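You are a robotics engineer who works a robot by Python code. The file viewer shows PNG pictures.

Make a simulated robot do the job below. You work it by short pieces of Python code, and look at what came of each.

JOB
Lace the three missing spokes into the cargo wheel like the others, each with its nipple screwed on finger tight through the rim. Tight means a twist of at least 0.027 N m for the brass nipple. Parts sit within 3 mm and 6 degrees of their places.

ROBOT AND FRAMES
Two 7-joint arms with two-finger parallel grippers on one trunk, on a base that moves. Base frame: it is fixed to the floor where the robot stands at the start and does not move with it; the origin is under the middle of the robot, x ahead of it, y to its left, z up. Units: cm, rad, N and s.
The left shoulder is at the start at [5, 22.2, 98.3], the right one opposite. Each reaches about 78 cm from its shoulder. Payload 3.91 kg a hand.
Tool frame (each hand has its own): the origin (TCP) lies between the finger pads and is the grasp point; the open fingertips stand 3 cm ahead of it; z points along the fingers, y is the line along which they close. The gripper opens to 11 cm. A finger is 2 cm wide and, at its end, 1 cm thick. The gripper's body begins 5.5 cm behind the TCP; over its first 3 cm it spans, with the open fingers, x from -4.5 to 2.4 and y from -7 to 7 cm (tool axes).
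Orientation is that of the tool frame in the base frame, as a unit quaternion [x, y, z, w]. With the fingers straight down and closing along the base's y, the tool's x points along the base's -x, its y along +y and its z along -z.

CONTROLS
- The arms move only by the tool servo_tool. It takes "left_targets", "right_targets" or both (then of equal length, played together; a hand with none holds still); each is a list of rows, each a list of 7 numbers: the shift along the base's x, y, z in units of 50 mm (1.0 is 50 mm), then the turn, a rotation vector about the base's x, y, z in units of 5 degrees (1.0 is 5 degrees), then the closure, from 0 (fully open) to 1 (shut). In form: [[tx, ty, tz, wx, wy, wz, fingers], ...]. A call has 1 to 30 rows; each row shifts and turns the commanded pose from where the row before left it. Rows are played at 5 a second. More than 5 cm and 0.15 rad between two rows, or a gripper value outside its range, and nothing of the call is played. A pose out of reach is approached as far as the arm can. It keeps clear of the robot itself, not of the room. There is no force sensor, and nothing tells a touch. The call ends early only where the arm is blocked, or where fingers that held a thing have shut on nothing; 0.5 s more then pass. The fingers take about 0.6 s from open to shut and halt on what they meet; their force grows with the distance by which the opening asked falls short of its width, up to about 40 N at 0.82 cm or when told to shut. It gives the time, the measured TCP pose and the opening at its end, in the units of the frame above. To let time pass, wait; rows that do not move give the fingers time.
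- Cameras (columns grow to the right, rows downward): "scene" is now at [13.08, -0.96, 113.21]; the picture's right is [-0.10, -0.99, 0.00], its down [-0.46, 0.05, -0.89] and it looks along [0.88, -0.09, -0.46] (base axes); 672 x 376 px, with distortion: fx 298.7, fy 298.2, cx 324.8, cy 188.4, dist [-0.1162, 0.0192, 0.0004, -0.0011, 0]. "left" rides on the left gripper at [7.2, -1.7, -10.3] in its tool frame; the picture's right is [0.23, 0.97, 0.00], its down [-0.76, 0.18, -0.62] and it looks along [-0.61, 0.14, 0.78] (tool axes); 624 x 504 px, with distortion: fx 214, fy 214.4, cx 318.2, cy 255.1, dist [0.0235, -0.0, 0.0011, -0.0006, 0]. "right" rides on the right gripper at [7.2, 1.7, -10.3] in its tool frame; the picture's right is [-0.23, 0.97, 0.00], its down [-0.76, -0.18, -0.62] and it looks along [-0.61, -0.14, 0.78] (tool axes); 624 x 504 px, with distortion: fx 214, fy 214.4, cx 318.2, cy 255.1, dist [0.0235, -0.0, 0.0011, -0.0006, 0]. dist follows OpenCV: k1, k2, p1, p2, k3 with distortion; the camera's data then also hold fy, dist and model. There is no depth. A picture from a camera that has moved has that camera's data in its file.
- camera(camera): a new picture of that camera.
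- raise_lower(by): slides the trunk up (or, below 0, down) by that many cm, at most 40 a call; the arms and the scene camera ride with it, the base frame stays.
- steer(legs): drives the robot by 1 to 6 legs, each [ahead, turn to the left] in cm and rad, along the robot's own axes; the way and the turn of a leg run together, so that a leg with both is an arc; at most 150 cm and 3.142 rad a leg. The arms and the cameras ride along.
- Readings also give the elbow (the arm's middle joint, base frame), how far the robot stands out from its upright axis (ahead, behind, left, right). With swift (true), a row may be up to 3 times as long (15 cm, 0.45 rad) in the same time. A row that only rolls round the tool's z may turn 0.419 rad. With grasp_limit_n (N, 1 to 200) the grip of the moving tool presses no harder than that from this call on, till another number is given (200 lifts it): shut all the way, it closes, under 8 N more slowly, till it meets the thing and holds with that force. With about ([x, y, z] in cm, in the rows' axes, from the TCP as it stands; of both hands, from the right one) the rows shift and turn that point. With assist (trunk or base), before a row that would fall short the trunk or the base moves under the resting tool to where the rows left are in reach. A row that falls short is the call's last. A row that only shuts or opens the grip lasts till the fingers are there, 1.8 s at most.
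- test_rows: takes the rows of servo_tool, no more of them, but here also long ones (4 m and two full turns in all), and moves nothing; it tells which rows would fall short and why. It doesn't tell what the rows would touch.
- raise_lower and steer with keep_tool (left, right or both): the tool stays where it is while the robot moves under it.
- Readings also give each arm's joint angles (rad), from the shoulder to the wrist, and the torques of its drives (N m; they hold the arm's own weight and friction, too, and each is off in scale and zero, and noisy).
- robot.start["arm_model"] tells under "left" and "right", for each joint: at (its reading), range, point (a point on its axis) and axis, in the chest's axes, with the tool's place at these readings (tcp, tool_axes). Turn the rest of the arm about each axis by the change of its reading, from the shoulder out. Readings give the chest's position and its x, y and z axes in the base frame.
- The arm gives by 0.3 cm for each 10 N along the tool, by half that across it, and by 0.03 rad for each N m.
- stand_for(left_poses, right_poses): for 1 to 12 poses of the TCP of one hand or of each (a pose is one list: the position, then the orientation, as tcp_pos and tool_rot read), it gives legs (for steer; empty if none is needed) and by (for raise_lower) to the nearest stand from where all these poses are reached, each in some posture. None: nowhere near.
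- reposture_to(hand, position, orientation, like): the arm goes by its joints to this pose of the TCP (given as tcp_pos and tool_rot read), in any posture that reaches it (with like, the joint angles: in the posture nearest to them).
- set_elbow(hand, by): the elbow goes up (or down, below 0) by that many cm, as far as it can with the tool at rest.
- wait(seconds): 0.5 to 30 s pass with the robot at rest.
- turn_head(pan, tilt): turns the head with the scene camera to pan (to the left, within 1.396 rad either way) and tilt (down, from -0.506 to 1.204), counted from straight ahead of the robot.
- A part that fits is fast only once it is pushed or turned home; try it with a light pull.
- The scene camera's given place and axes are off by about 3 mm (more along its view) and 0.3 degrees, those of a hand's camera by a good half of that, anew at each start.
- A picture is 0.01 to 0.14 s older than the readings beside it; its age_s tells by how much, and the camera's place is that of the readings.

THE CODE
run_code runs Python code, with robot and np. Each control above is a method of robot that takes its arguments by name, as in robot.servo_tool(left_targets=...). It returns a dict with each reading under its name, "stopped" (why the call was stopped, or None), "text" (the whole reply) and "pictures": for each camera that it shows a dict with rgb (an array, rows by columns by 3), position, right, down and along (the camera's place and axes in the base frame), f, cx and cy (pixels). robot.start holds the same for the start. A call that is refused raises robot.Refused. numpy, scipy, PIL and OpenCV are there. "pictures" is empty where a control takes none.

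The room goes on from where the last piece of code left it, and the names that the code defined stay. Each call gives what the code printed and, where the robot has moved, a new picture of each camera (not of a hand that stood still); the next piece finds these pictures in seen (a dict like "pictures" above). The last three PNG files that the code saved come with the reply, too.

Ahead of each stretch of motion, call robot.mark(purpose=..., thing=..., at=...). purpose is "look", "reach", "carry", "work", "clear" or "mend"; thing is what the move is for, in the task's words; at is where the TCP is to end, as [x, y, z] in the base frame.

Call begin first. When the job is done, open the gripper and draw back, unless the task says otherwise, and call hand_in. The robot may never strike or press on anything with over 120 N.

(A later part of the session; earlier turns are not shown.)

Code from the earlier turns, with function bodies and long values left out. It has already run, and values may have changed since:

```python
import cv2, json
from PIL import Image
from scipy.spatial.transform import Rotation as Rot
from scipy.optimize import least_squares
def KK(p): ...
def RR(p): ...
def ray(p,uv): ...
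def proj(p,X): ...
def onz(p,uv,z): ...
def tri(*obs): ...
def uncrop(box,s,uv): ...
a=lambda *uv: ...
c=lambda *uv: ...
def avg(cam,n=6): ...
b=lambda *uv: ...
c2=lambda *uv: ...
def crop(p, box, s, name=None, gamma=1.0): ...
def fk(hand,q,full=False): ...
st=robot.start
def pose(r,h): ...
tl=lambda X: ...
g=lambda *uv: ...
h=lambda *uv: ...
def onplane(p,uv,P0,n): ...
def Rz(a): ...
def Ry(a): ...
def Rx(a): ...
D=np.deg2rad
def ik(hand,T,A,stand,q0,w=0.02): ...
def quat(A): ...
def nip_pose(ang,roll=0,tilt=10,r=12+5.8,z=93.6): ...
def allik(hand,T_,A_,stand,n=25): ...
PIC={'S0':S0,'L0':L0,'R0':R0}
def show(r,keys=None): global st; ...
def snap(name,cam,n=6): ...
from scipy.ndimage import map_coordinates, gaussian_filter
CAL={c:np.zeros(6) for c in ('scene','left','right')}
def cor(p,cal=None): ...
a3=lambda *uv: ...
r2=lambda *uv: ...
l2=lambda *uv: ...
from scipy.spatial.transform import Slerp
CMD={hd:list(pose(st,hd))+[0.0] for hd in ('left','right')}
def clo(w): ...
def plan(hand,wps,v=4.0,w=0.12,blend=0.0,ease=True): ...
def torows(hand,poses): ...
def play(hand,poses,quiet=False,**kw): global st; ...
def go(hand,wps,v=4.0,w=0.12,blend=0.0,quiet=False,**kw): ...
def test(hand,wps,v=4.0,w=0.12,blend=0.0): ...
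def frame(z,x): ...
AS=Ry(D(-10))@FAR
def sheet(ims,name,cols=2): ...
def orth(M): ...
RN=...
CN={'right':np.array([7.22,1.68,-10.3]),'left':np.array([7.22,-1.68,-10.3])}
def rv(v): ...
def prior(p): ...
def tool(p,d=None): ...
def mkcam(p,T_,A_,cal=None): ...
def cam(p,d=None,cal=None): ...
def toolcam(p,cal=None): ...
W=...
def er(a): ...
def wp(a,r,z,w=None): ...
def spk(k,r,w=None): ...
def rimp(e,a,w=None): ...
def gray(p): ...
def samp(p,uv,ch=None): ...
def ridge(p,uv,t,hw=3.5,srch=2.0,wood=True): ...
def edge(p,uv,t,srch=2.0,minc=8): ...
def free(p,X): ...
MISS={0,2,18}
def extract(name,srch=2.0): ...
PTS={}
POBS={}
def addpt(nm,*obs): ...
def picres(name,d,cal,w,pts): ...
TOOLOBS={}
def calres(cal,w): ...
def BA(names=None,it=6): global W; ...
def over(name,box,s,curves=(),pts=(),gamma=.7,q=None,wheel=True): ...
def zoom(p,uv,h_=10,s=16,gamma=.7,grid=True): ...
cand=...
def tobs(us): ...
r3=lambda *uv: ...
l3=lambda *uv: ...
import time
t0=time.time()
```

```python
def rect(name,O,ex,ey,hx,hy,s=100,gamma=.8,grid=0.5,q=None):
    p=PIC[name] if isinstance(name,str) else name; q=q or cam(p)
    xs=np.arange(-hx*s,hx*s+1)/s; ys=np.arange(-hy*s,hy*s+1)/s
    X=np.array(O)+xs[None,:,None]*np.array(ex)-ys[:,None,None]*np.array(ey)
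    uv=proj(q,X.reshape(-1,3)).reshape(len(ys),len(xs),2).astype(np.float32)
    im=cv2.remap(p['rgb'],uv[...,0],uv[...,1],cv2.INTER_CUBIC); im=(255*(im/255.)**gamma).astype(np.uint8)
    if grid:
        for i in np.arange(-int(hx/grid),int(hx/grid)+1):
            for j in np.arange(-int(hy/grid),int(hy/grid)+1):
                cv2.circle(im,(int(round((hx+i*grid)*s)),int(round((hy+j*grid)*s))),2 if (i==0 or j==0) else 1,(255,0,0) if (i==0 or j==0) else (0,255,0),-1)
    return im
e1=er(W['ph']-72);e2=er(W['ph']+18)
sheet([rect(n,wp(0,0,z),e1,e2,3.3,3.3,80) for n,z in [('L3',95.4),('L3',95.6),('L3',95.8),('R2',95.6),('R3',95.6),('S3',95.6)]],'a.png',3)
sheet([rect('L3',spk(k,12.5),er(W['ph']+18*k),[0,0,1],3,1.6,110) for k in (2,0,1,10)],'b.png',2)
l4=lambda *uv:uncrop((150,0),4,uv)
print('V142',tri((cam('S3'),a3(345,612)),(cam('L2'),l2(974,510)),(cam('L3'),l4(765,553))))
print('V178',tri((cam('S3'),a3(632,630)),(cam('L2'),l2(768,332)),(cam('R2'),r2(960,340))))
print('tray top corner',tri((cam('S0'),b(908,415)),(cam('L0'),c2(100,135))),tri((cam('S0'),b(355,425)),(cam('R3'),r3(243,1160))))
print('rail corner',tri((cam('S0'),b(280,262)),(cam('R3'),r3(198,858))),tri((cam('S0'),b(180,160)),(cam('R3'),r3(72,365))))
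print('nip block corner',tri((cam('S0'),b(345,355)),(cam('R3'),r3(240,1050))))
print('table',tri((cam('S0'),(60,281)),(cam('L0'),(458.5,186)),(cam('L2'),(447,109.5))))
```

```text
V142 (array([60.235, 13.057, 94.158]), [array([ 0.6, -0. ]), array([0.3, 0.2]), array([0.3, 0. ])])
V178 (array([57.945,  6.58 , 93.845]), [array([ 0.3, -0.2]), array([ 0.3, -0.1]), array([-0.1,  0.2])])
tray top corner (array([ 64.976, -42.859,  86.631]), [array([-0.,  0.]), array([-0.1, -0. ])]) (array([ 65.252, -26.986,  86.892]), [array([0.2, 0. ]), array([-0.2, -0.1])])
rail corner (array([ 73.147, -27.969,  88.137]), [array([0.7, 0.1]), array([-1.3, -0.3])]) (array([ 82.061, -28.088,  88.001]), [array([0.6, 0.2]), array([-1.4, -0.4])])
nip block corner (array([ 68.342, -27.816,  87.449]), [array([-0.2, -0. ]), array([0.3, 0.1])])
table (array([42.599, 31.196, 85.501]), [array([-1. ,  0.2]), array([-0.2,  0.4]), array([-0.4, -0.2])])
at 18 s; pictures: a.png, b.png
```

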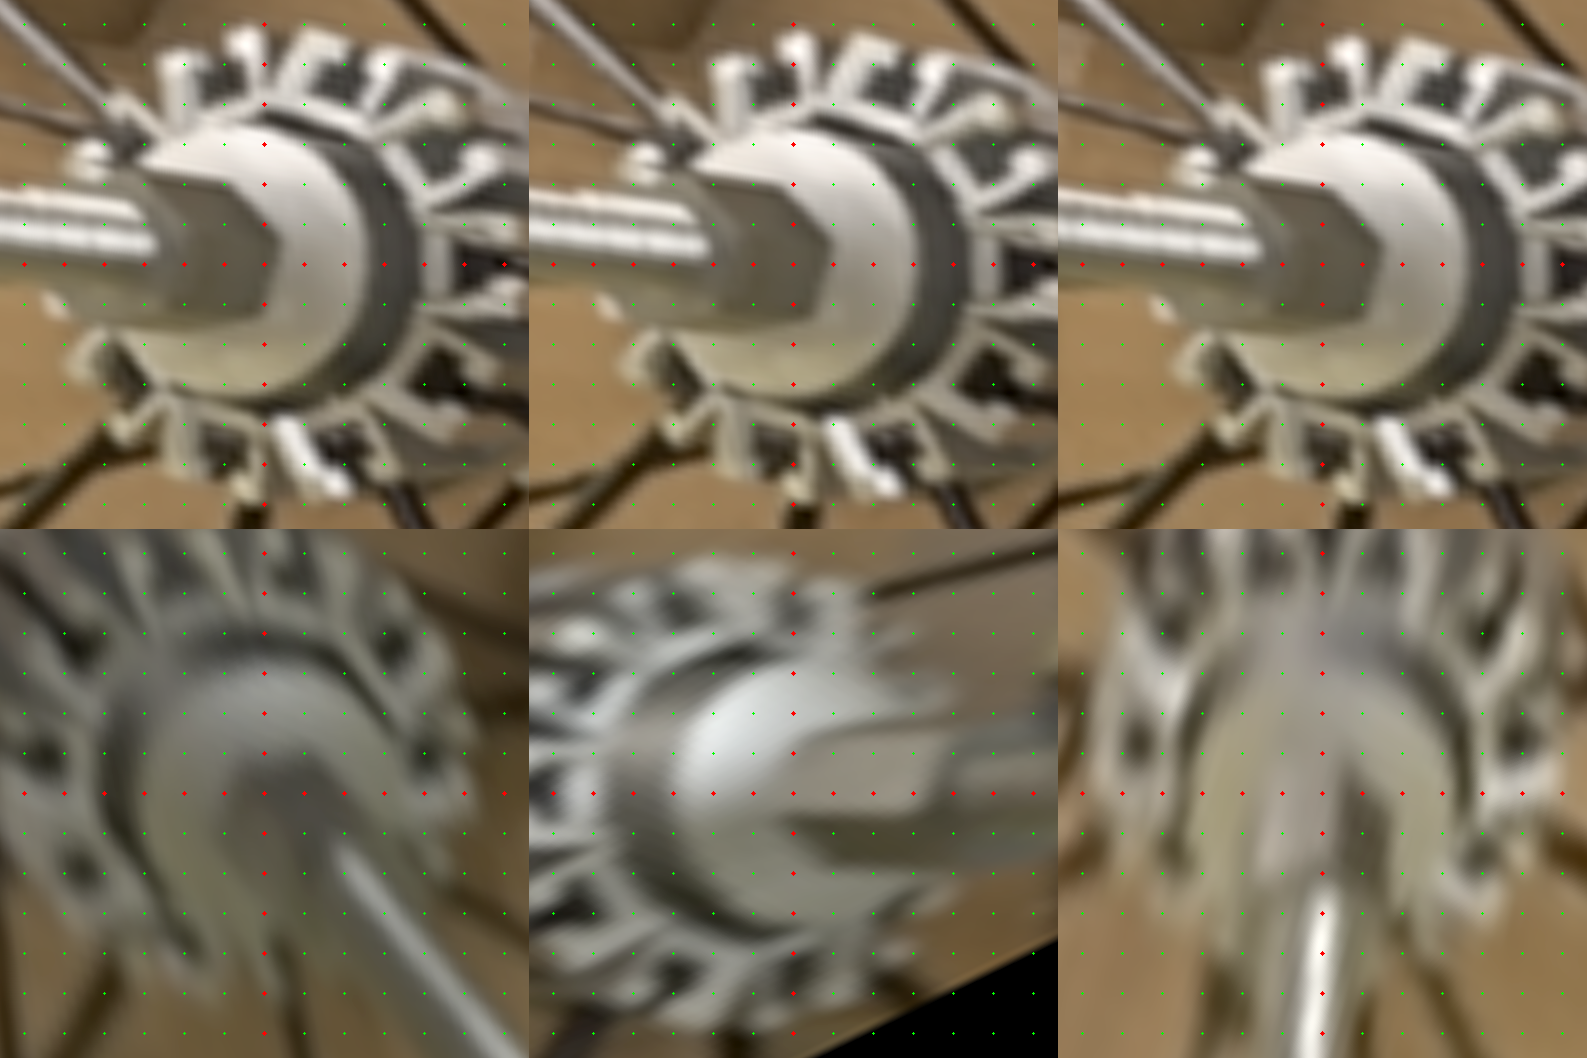

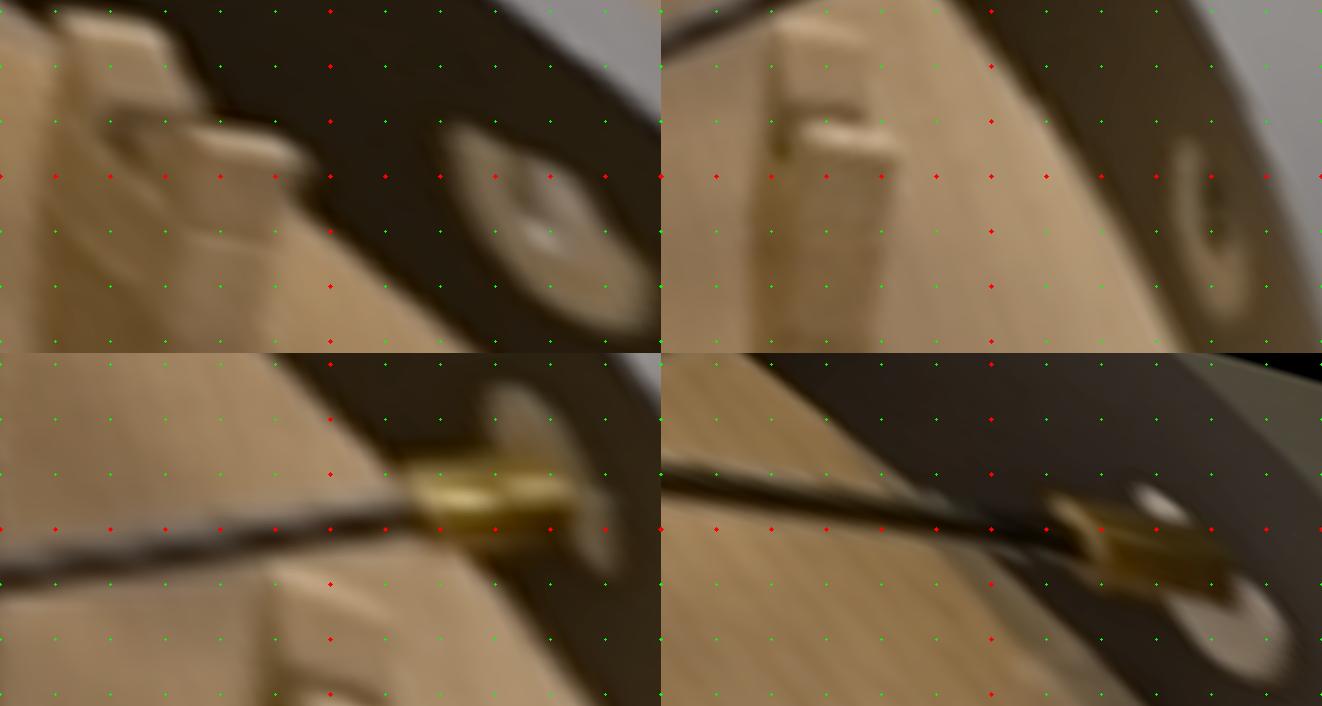

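```python
SG=5.3; ZG=2.35
def spoke_grasp(nm):
    hd,tp=PTS['h'+nm],PTS['t'+nm]; u=hd-tp; yaw=np.arctan2(u[1],u[0])
    A_=Rz(yaw)@AS; G=hd-SG*np.array([np.cos(yaw),np.sin(yaw),0.015])
    return G-A_[:,2]*ZG,A_
def snap(name,cam_,n=6):
    p=avg(cam_,n)
    if cam_!='scene': p['tcp']=pose(st,cam_); p['w']=st[cam_+'_grip_width']; p['cmd']=tuple(CMD[cam_])
    p['cam']=cam_; PIC[name]=p; return p
Tg,Ag=spoke_grasp('A'); print(Tg)
robot.mark(purpose='reach',thing='first spoke',at=list(Tg))
go('right',[(Tg+[0,0,2.5],Ag,clo(2.4))])
snap('R4','right',8)
im=over('R4',(200,60,440,300),5,pts=[PTS[k] for k in ('hA','hB','hC','tA','tB','tC','nA','nB','nC')],wheel=False)
Image.fromarray(im).save('a.png')
```

```text
[ 76.939 -30.846  90.638]
stopped: None | t 19.7
right [76.88, -30.82, 93.14] [0.996, -0.011, 0.086, 0.0] w 2.45 
  q [1.581, 0.798, -1.532, 1.021, -1.648, 1.45, 0.356] 
  tau [8.97, -0.49, 6.09, 0.87, -0.12, -0.3, -0.01] elbow [45.97, -38.25, 110.55]
  err [-0.059  0.026  0.002] [0.112 0.128 0.331]
at 20 s; pictures: scene, right, a.png
```

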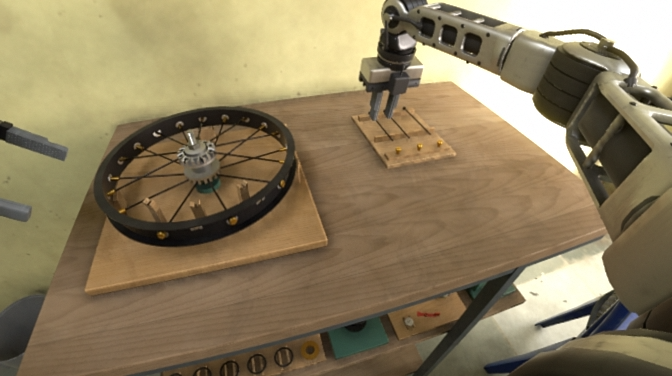

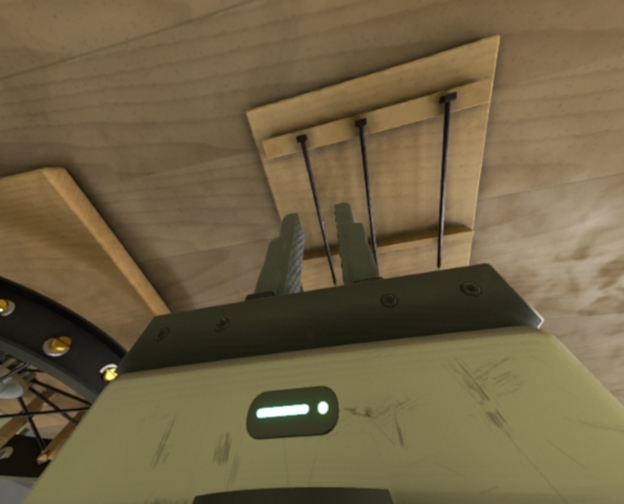

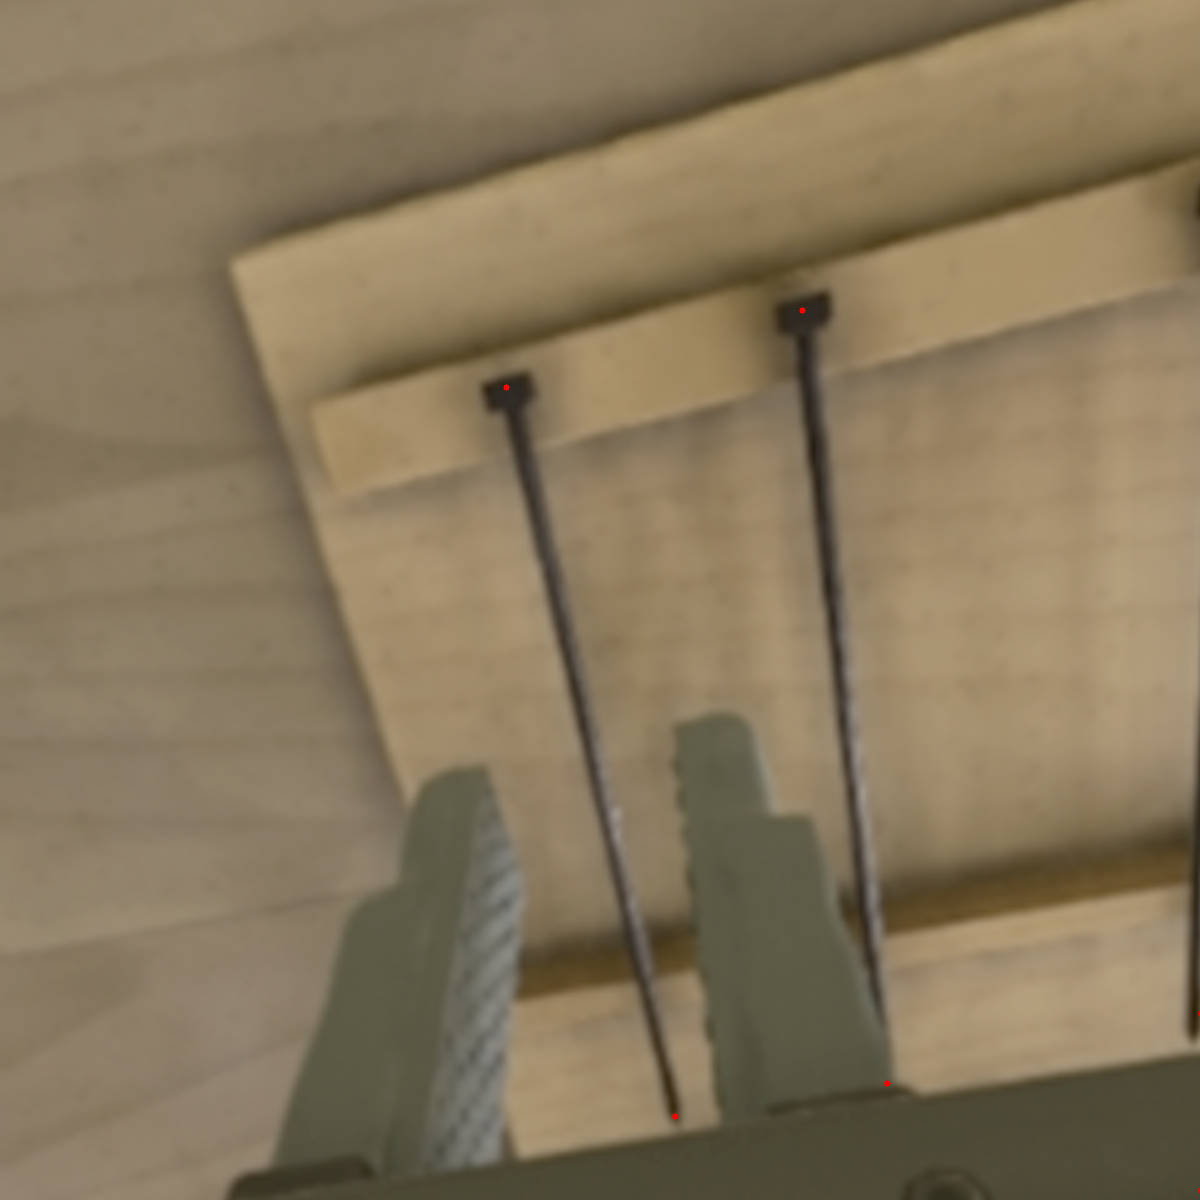

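```python
r4=lambda *uv:uncrop((200,60),5,uv)
addpt('hA',('R4',r4(509,392))); addpt('hB',('R4',r4(804,314))); addpt('tA',('R4',r4(678,1121))); addpt('tC',('R4',r4(1194,1041))); addpt('hC',('R4',(447.7,97.2)))
sheet([zoom('R4',POBS['R4'][k],12,14) for k in POBS['R4']],'a.png',3)
BA(it=3)
for k in ('hA','hB','hC','tA','tB','tC'): print(k,PTS[k])
print([np.linalg.norm(PTS['h'+k]-PTS['t'+k]) for k in 'ABC'])
go('right',[(Tg,Ag)],v=1.5)
go('right',[(Tg,Ag,1.0)])
snap('R5','right',6)
robot.mark(purpose='carry',thing='first spoke',at=[62.4,11.4,96.4])
go('right',[(Tg+[0,0,4],Ag)],v=2.5)
snap('R6','right',8)
sheet([crop(PIC[k],(260,100,380,300),5,None,.7) for k in ('R5','R6')],'b.png')
```

```text
cost 1668 {'cx': (69.021, 0.028), 'cy': (6.145, 0.027), 'ph': (177.807, 0.047), 'zt': (94.078, 0.058), 'st': (0.149, 0.001), 'zb': (91.698, 0.056), 'sb': (0.149, 0.001), 'ri': (14.524, 0.014), 'ro': (15.787, 0.015), 'z1': (94.67, 0.058), 'z0': (91.142, 0.057), 'xs': (2.244, 0.034), 'zs': (-6.36, 0.054), 'y1': (2.532, 0.021), 'y2': (4.615, 0.036), 'fx': (0.921, 0.009), 'fz': (2.976, 0.027), 'eb': (-0.071, 0.024), 'fw': (5.55, 0.026)}
scene [ 0.045 -0.112  0.413] [ 0.234 -0.087  0.142] sd [0.055 0.059 0.074]
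left [-0.092 -0.021  0.077] [ 0.036 -0.136  0.028] sd [0.037 0.017 0.063]
right [0.014 0.031 0.063] [-0.046  0.052 -0.004] sd [0.038 0.018 0.063]
hA [ 82.621 -31.012  88.423]
hB [ 82.51  -34.879  88.415]
hC [ 82.431 -40.031  88.382]
tA [ 70.549 -30.683  88.331]
tB [ 70.45  -34.528  88.302]
tC [ 70.298 -39.683  88.329]
[np.float64(12.076597823149989), np.float64(12.065296363174827), np.float64(12.138342409938483)]
stopped: None | t 20.8
right [76.96, -30.9, 90.69] [0.996, -0.011, 0.086, 0.001] w 2.45 
  q [1.534, 0.798, -1.538, 1.021, -1.656, 1.4, 0.36] 
  tau [8.85, -0.32, 5.92, 1.03, -0.11, -0.38, 0.02] elbow [45.94, -38.19, 109.85]
  err [ 0.021 -0.054  0.052] [-0.002  0.13   0.321]
stopped: None | t 21.4
right [76.95, -30.88, 90.67] [0.996, -0.014, 0.087, 0.002] w 0.15 
  q [1.534, 0.798, -1.538, 1.023, -1.658, 1.4, 0.365] 
  tau [9.03, -0.3, 6.21, 0.54, 0.0, -0.28, -0.07] elbow [45.94, -38.19, 109.85]
  err [ 0.011 -0.034  0.032] [-0.088  0.017 -0.032]
stopped: None | t 22.6
right [76.9, -30.81, 94.51] [0.996, -0.015, 0.087, 0.001] w 0.15 
  q [1.606, 0.794, -1.52, 1.018, -1.649, 1.484, 0.358] 
  tau [9.1, -1.05, 5.82, 0.26, -0.07, -0.19, -0.04] elbow [45.54, -38.2, 111.41]
  err [-0.039  0.036 -0.128] [ 0.036  0.015 -0.136]
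at 23 s; pictures: scene, right, a.png, b.png
```

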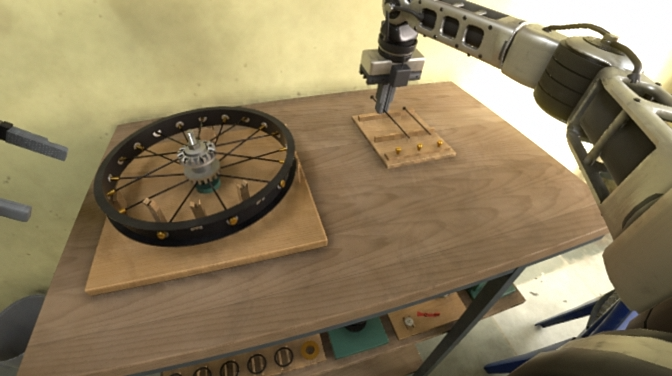

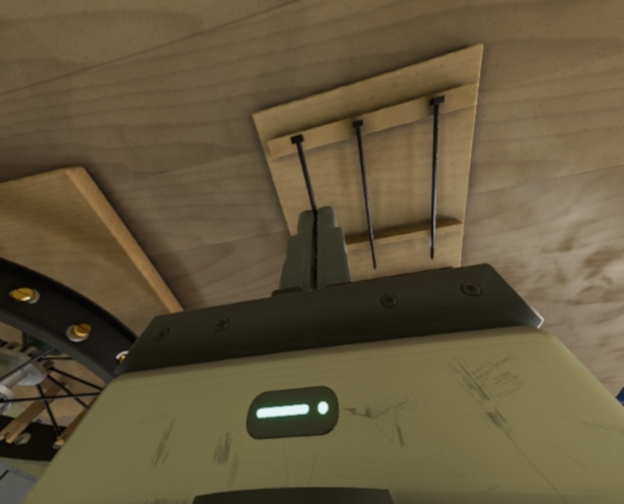

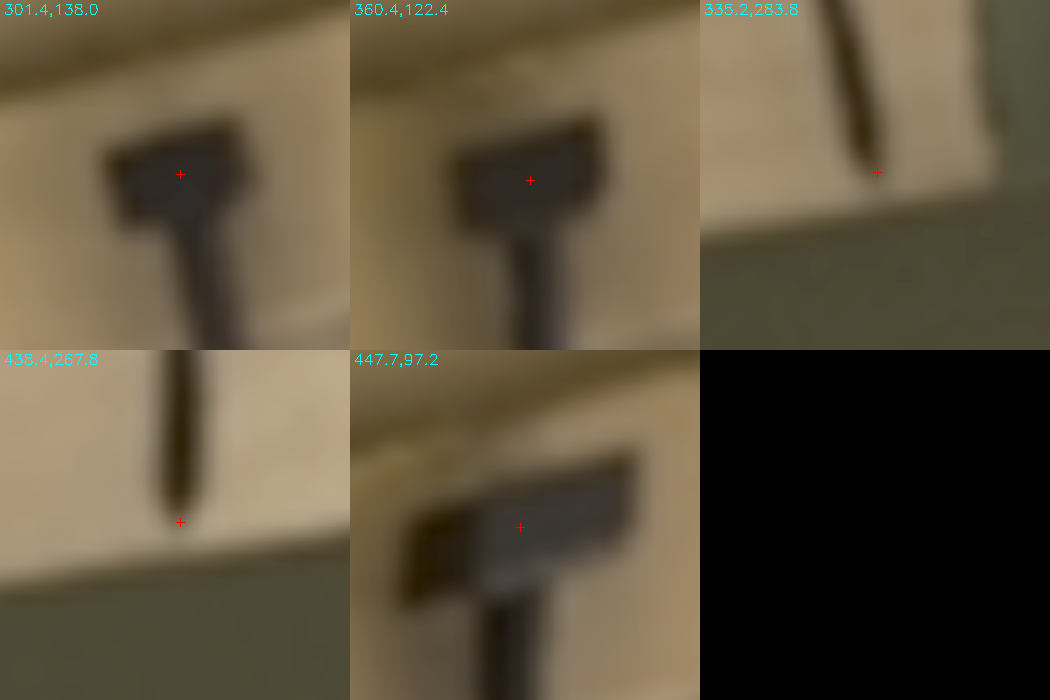

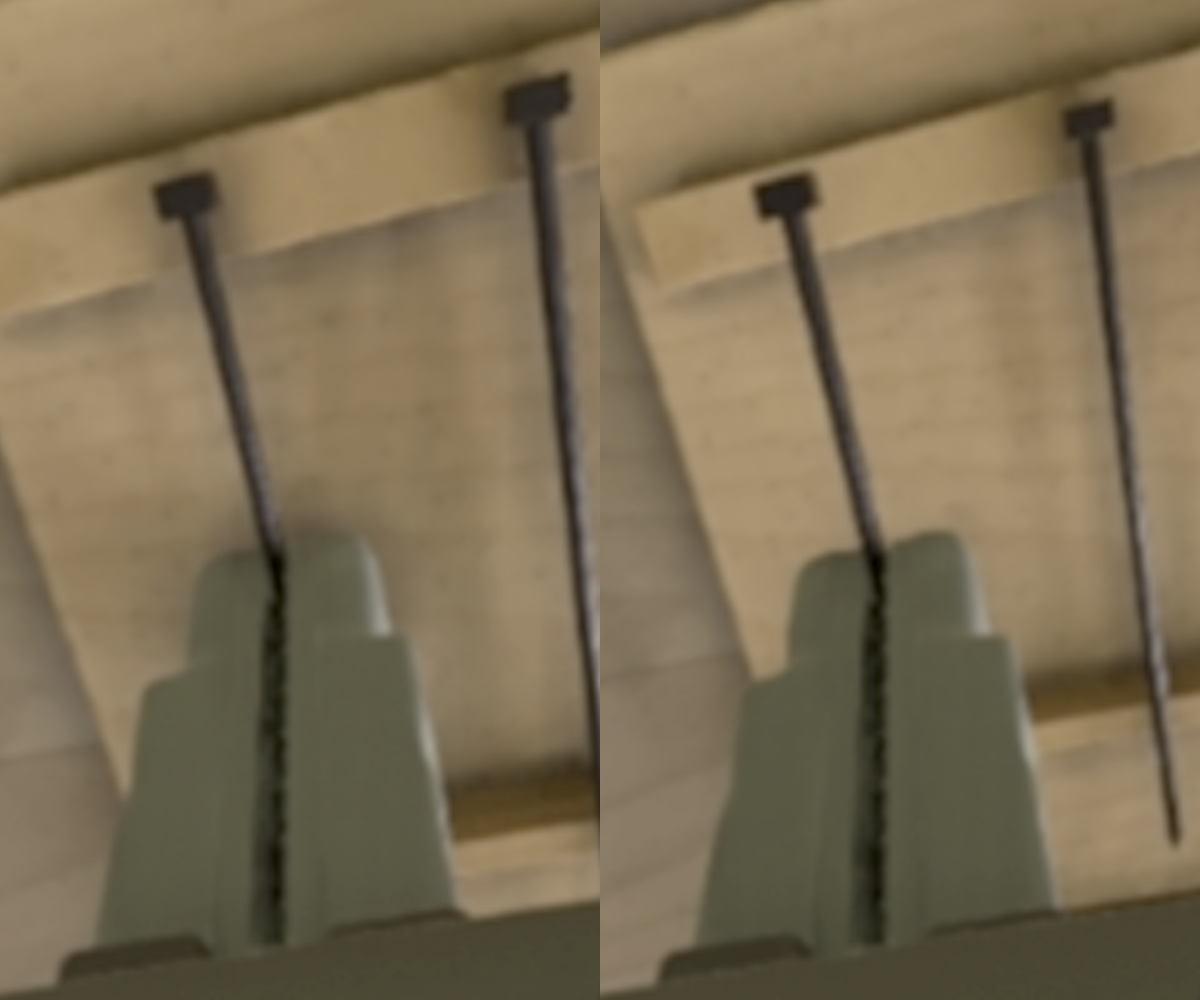

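```python
def headpix(p,uv,rad=9):
    """centre of the dark head block (shank removed by opening)"""
    s=8; x0,y0=int(uv[0])-12,int(uv[1])-12
    g_=crop(p,(x0,y0,x0+25,y0+25),s).astype(float)@[.5,.4,.1]
    th=(np.percentile(g_,3)+np.percentile(g_,45))/2
    m=cv2.morphologyEx((g_<th).astype(np.uint8),cv2.MORPH_OPEN,cv2.getStructuringElement(cv2.MORPH_ELLIPSE,(47,47)))
    yy,xx=np.nonzero(m); return uncrop((x0,y0),s,(xx.mean(),yy.mean()))
def held(nm,pg,pl):
    Tt,At=tool(PIC[pg]); Tc,Ac,_=PIC[pg]['cmd']; Tt=(Tt+Tc)/2
    hd=At.T@(PTS['h'+nm]-Tt); u=PTS['h'+nm]-PTS['t'+nm]; u/=np.linalg.norm(u); u=At.T@u
    q=toolcam(pl); uv=headpix(PIC[pl],proj(q,hd)); o,d=ray(q,uv); h2=o+d*(hd[2]-o[2])/d[2]
    print('head by grasp pose',hd,'by picture',h2,'dir',u,'pix',uv,headpix(PIC[pg],uv))
    ys=[]
    for s_ in np.arange(.8,3.7,.4):
        X=h2-s_*u; uu=proj(q,X); z=ridge(PIC[pl],uu,proj(q,X+.2*u)-uu,hw=4.5,wood=False)
        if z: o,d=ray(q,z[0]); ys.append((s_,(o+d*(X[2]-o[2])/d[2])[1]))
    ys=np.array(ys); k=np.polyfit(ys[:,0],ys[:,1],1); print('lateral fit',k)
    u[1]=0; u/=np.linalg.norm(u); return h2,u
HH,HU=held('A','R5','R6')
def place_pose(k,rh=2.3,up=0.0):
    hw=spk(k,rh)+[0,0,up]; u=spk(k,2.)-spk(k,12.); u/=np.linalg.norm(u); y=np.cross([0,0,-1.],u); y/=np.linalg.norm(y)
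    A_=np.c_[u,y,np.cross(u,y)]@np.c_[HU,[0,1,0],np.cross(HU,[0,1,0])].T
    return hw-A_@HH,A_
Tp,Ap=place_pose(0,up=2.5); print(Tp,Ap)
robot.mark(purpose='carry',thing='first spoke',at=list(place_pose(0)[0]))
wps=[([70,-20,101],Slerp([0,1],Rot.from_matrix([Ag,Ap]))(.4).as_matrix()),(Tp+[0,-4,2],Ap),(Tp,Ap)]
test('right',wps,blend=1)
go('right',wps,v=3.5,blend=1)
snap('R7','right',10);snap('L4','left',10);snap('S5','scene',6)
crop(PIC['R7'],(220,60,400,230),7,'a.png',.7)
crop(PIC['L4'],(225,0,425,170),7,'b.png',.7)
```

```text
head by grasp pose [ 5.189 -0.033  3.158] by picture [ 5.156 -0.007  3.158] dir [ 0.986 -0.001  0.166] pix [296.804 139.085] [297.035 139.3  ]
lateral fit [-0.007  0.011]
[60.847  6.451 98.835] [[ 0.95  -0.038  0.309]
 [-0.036 -0.999 -0.012]
 [ 0.309  0.    -0.951]]
13 every row is in reach
stopped: None | t 26.0
right [60.87, 6.52, 98.67] [0.988, -0.019, 0.156, 0.0] w 0.15 
  q [1.728, 0.209, -1.545, 1.595, -1.728, 1.607, 1.52] 
  tau [8.29, 0.07, 7.16, -0.13, -0.48, -0.16, 0.01] elbow [51.45, -22.11, 114.88]
  err [ 0.023  0.069 -0.165] [0.341 0.044 0.044]
at 26 s; pictures: scene, right, a.png, b.png
```

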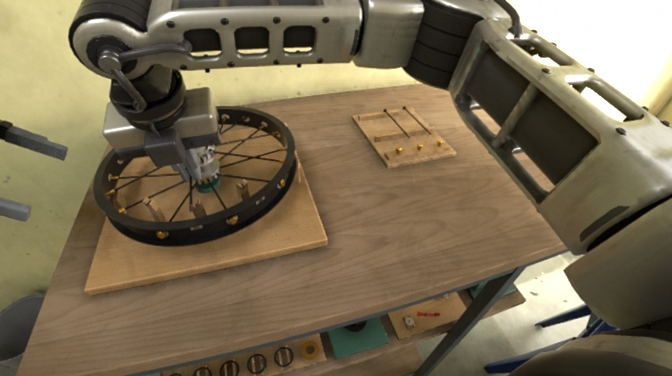

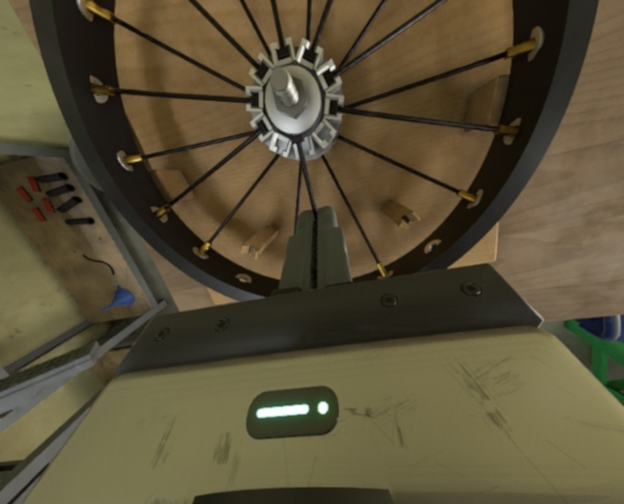

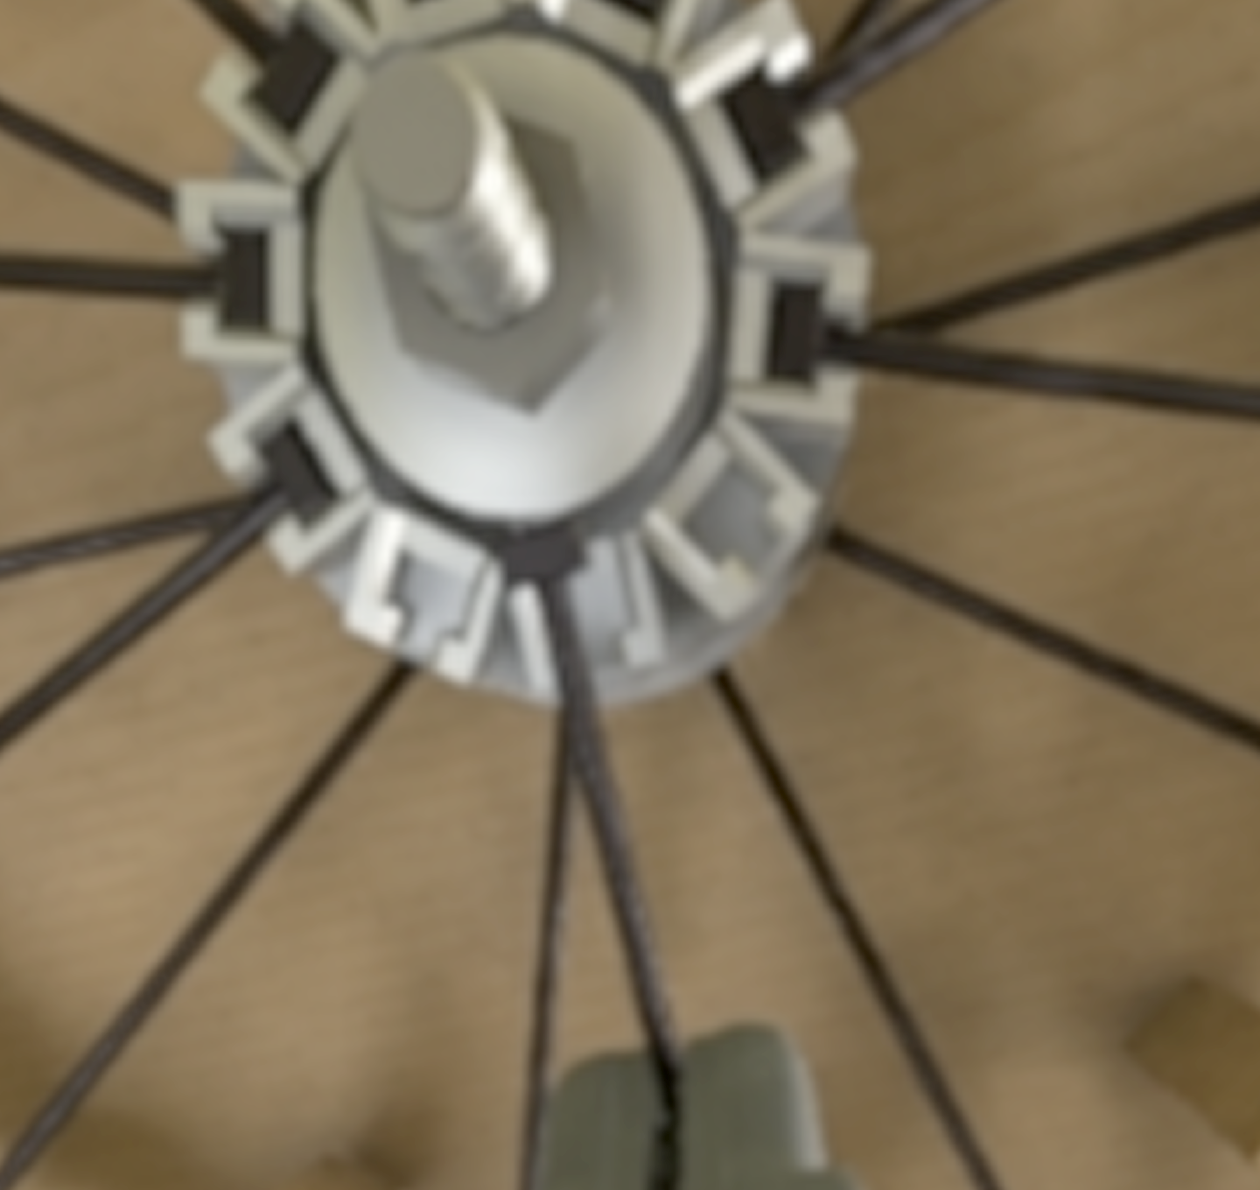

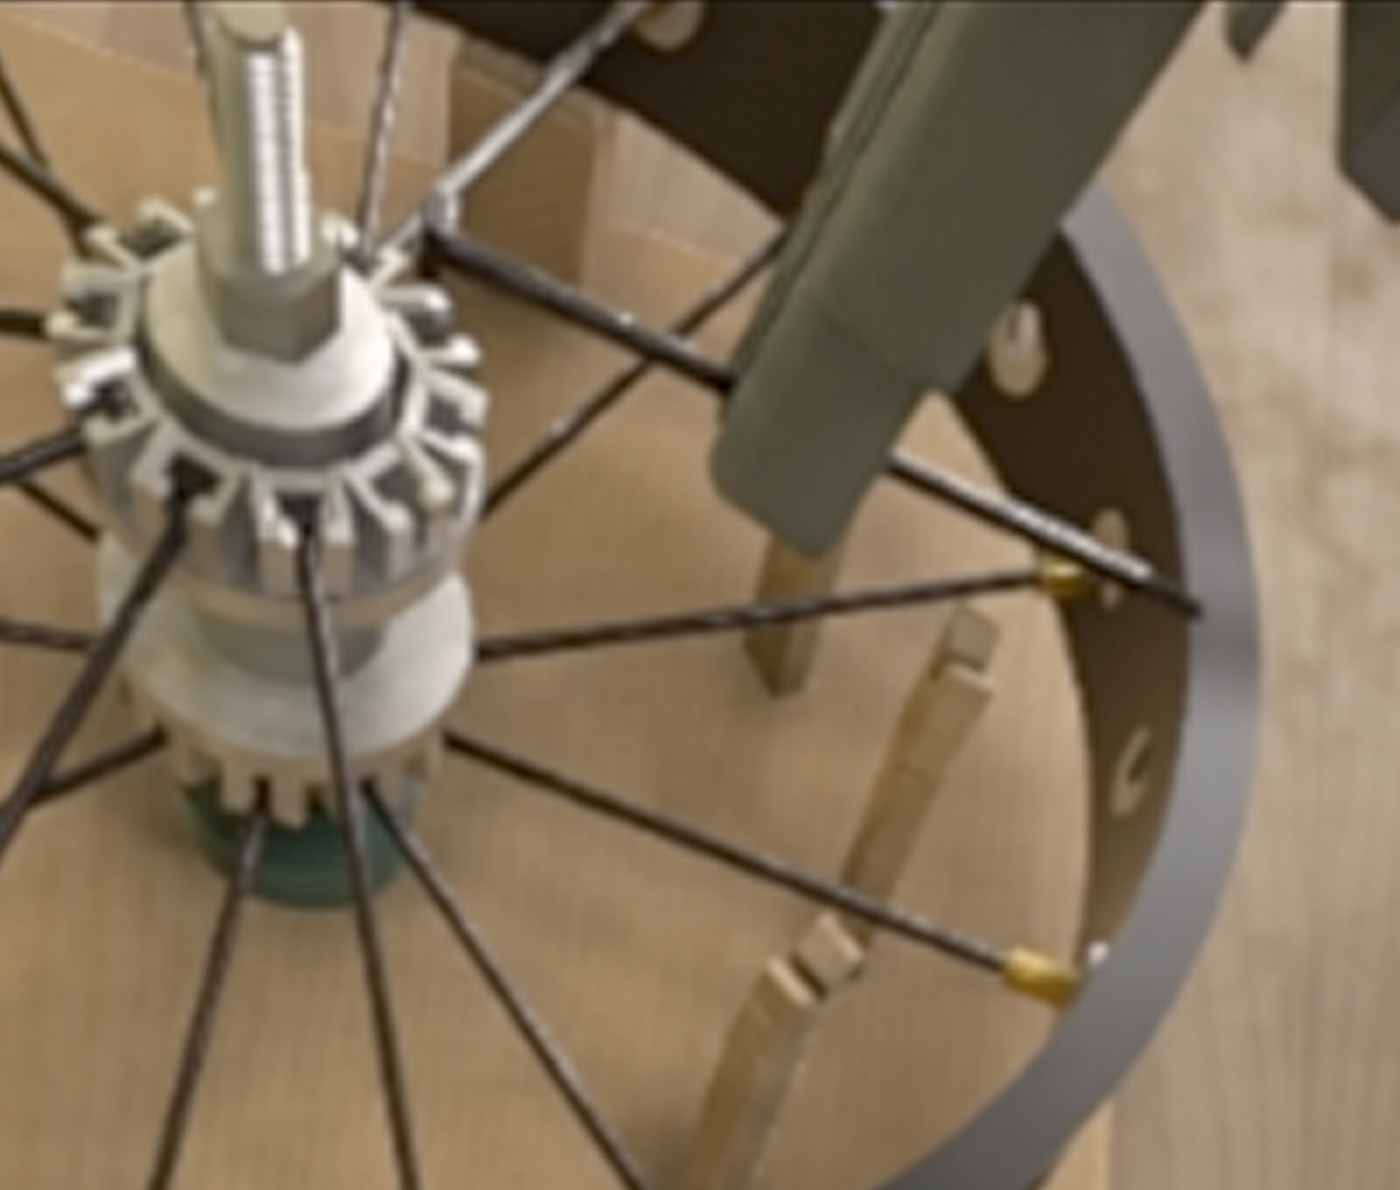

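```python
def locate(name,its=(2.5,1.5,1.2),verbose=True):
    p=PIC[name]
    for sr in its:
        extract(name,sr)
        s=least_squares(lambda d:picres(name,d,CAL,W,PTS),p.get('d',np.zeros(6)),x_scale=[.05]*3+[.001]*3)
        p['d']=s.x
    if verbose: print(name,len(p['so']),len(p['eo']),'d',p['d'][:3],np.rad2deg(p['d'][3:]),'rms',np.std(s.fun).round(2))
    return tool(p)
def cyl(X,k):
    """radial, lateral (ccw +), height over the spoke's line"""
    v=np.array(X)-[W['cx'],W['cy'],0]; an=W['ph']+18*k; r_=v@er(an); return np.array([r_,v@er(an+90),X[2]-spk(k,r_)[2]])
for n in ('R4','R6','R7','L4'): locate(n)
r7=lambda *uv:uncrop((220,60),7,uv)
addpt('axle',('R7',r7(413,132)))
USE=[n for n in PIC if n not in('R5','S5','L4','S4')]
BA(USE,it=4); locate('L4')
Tt,At=tool(PIC['R7']); print('tool vs cmd',Tt-CMD['right'][0],np.rad2deg(Rot.from_matrix(At@CMD['right'][1].T).as_rotvec()))
hw=Tt+At@HH; tw=Tt+At@(HH-12.07*HU); print('head',cyl(hw,0),'tip',cyl(tw,0),'axle',PTS['axle'])
e1=er(W['ph']-72);e2=er(W['ph']+18)
Image.fromarray(rect('R7',wp(0,0,95.5),e1,e2,3.2,3.2,200,grid=.5)).save('a.png')
Image.fromarray(over('L4',(225,0,425,170),7,curves=[np.linspace(hw,tw,10)],pts=[hw,tw],wheel=False)).save('b.png')
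Image.fromarray(over('R7',(30,0,610,310),2.6)).save('c.png')
```

```text
R4 0 3 d [0.029 0.012 0.021] [ 0.07  -0.019 -0.002] rms 0.43
R6 0 4 d [-0.013  0.047  0.083] [0.08  0.014 0.004] rms 0.8
R7 95 46 d [ 0.031 -0.032 -0.012] [ 0.12  -0.028  0.112] rms 0.77
L4 93 67 d [-0.029 -0.022  0.006] [ 0.034  0.007 -0.041] rms 0.83
cost 1580 {'cx': (69.023, 0.023), 'cy': (6.149, 0.023), 'ph': (177.78, 0.042), 'zt': (94.088, 0.055), 'st': (0.148, 0.001), 'zb': (91.704, 0.053), 'sb': (0.149, 0.001), 'ri': (14.534, 0.012), 'ro': (15.797, 0.013), 'z1': (94.689, 0.054), 'z0': (91.136, 0.053), 'xs': (2.232, 0.033), 'zs': (-6.369, 0.051), 'y1': (2.549, 0.019), 'y2': (4.645, 0.033), 'fx': (0.923, 0.009), 'fz': (2.976, 0.026), 'eb': (-0.107, 0.021), 'fw': (5.566, 0.023)}
scene [ 0.026 -0.111  0.362] [ 0.232 -0.111  0.126] sd [0.058 0.061 0.07 ]
left [-0.071 -0.032  0.043] [ 0.047 -0.147  0.009] sd [0.033 0.015 0.057]
right [0.035 0.05  0.03 ] [-0.024  0.099  0.032] sd [0.032 0.015 0.057]
L4 92 67 d [-0.03  -0.014 -0.003] [ 0.041  0.003 -0.043] rms 0.82
tool vs cmd [ 0.061 -0.017 -0.15 ] [0.319 0.083 0.139]
head [ 2.243 -0.002  2.323] tip [14.185  0.023  2.341] axle [69.026  6.13  98.84 ]
at 26 s; pictures: a.png, b.png, c.png
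```

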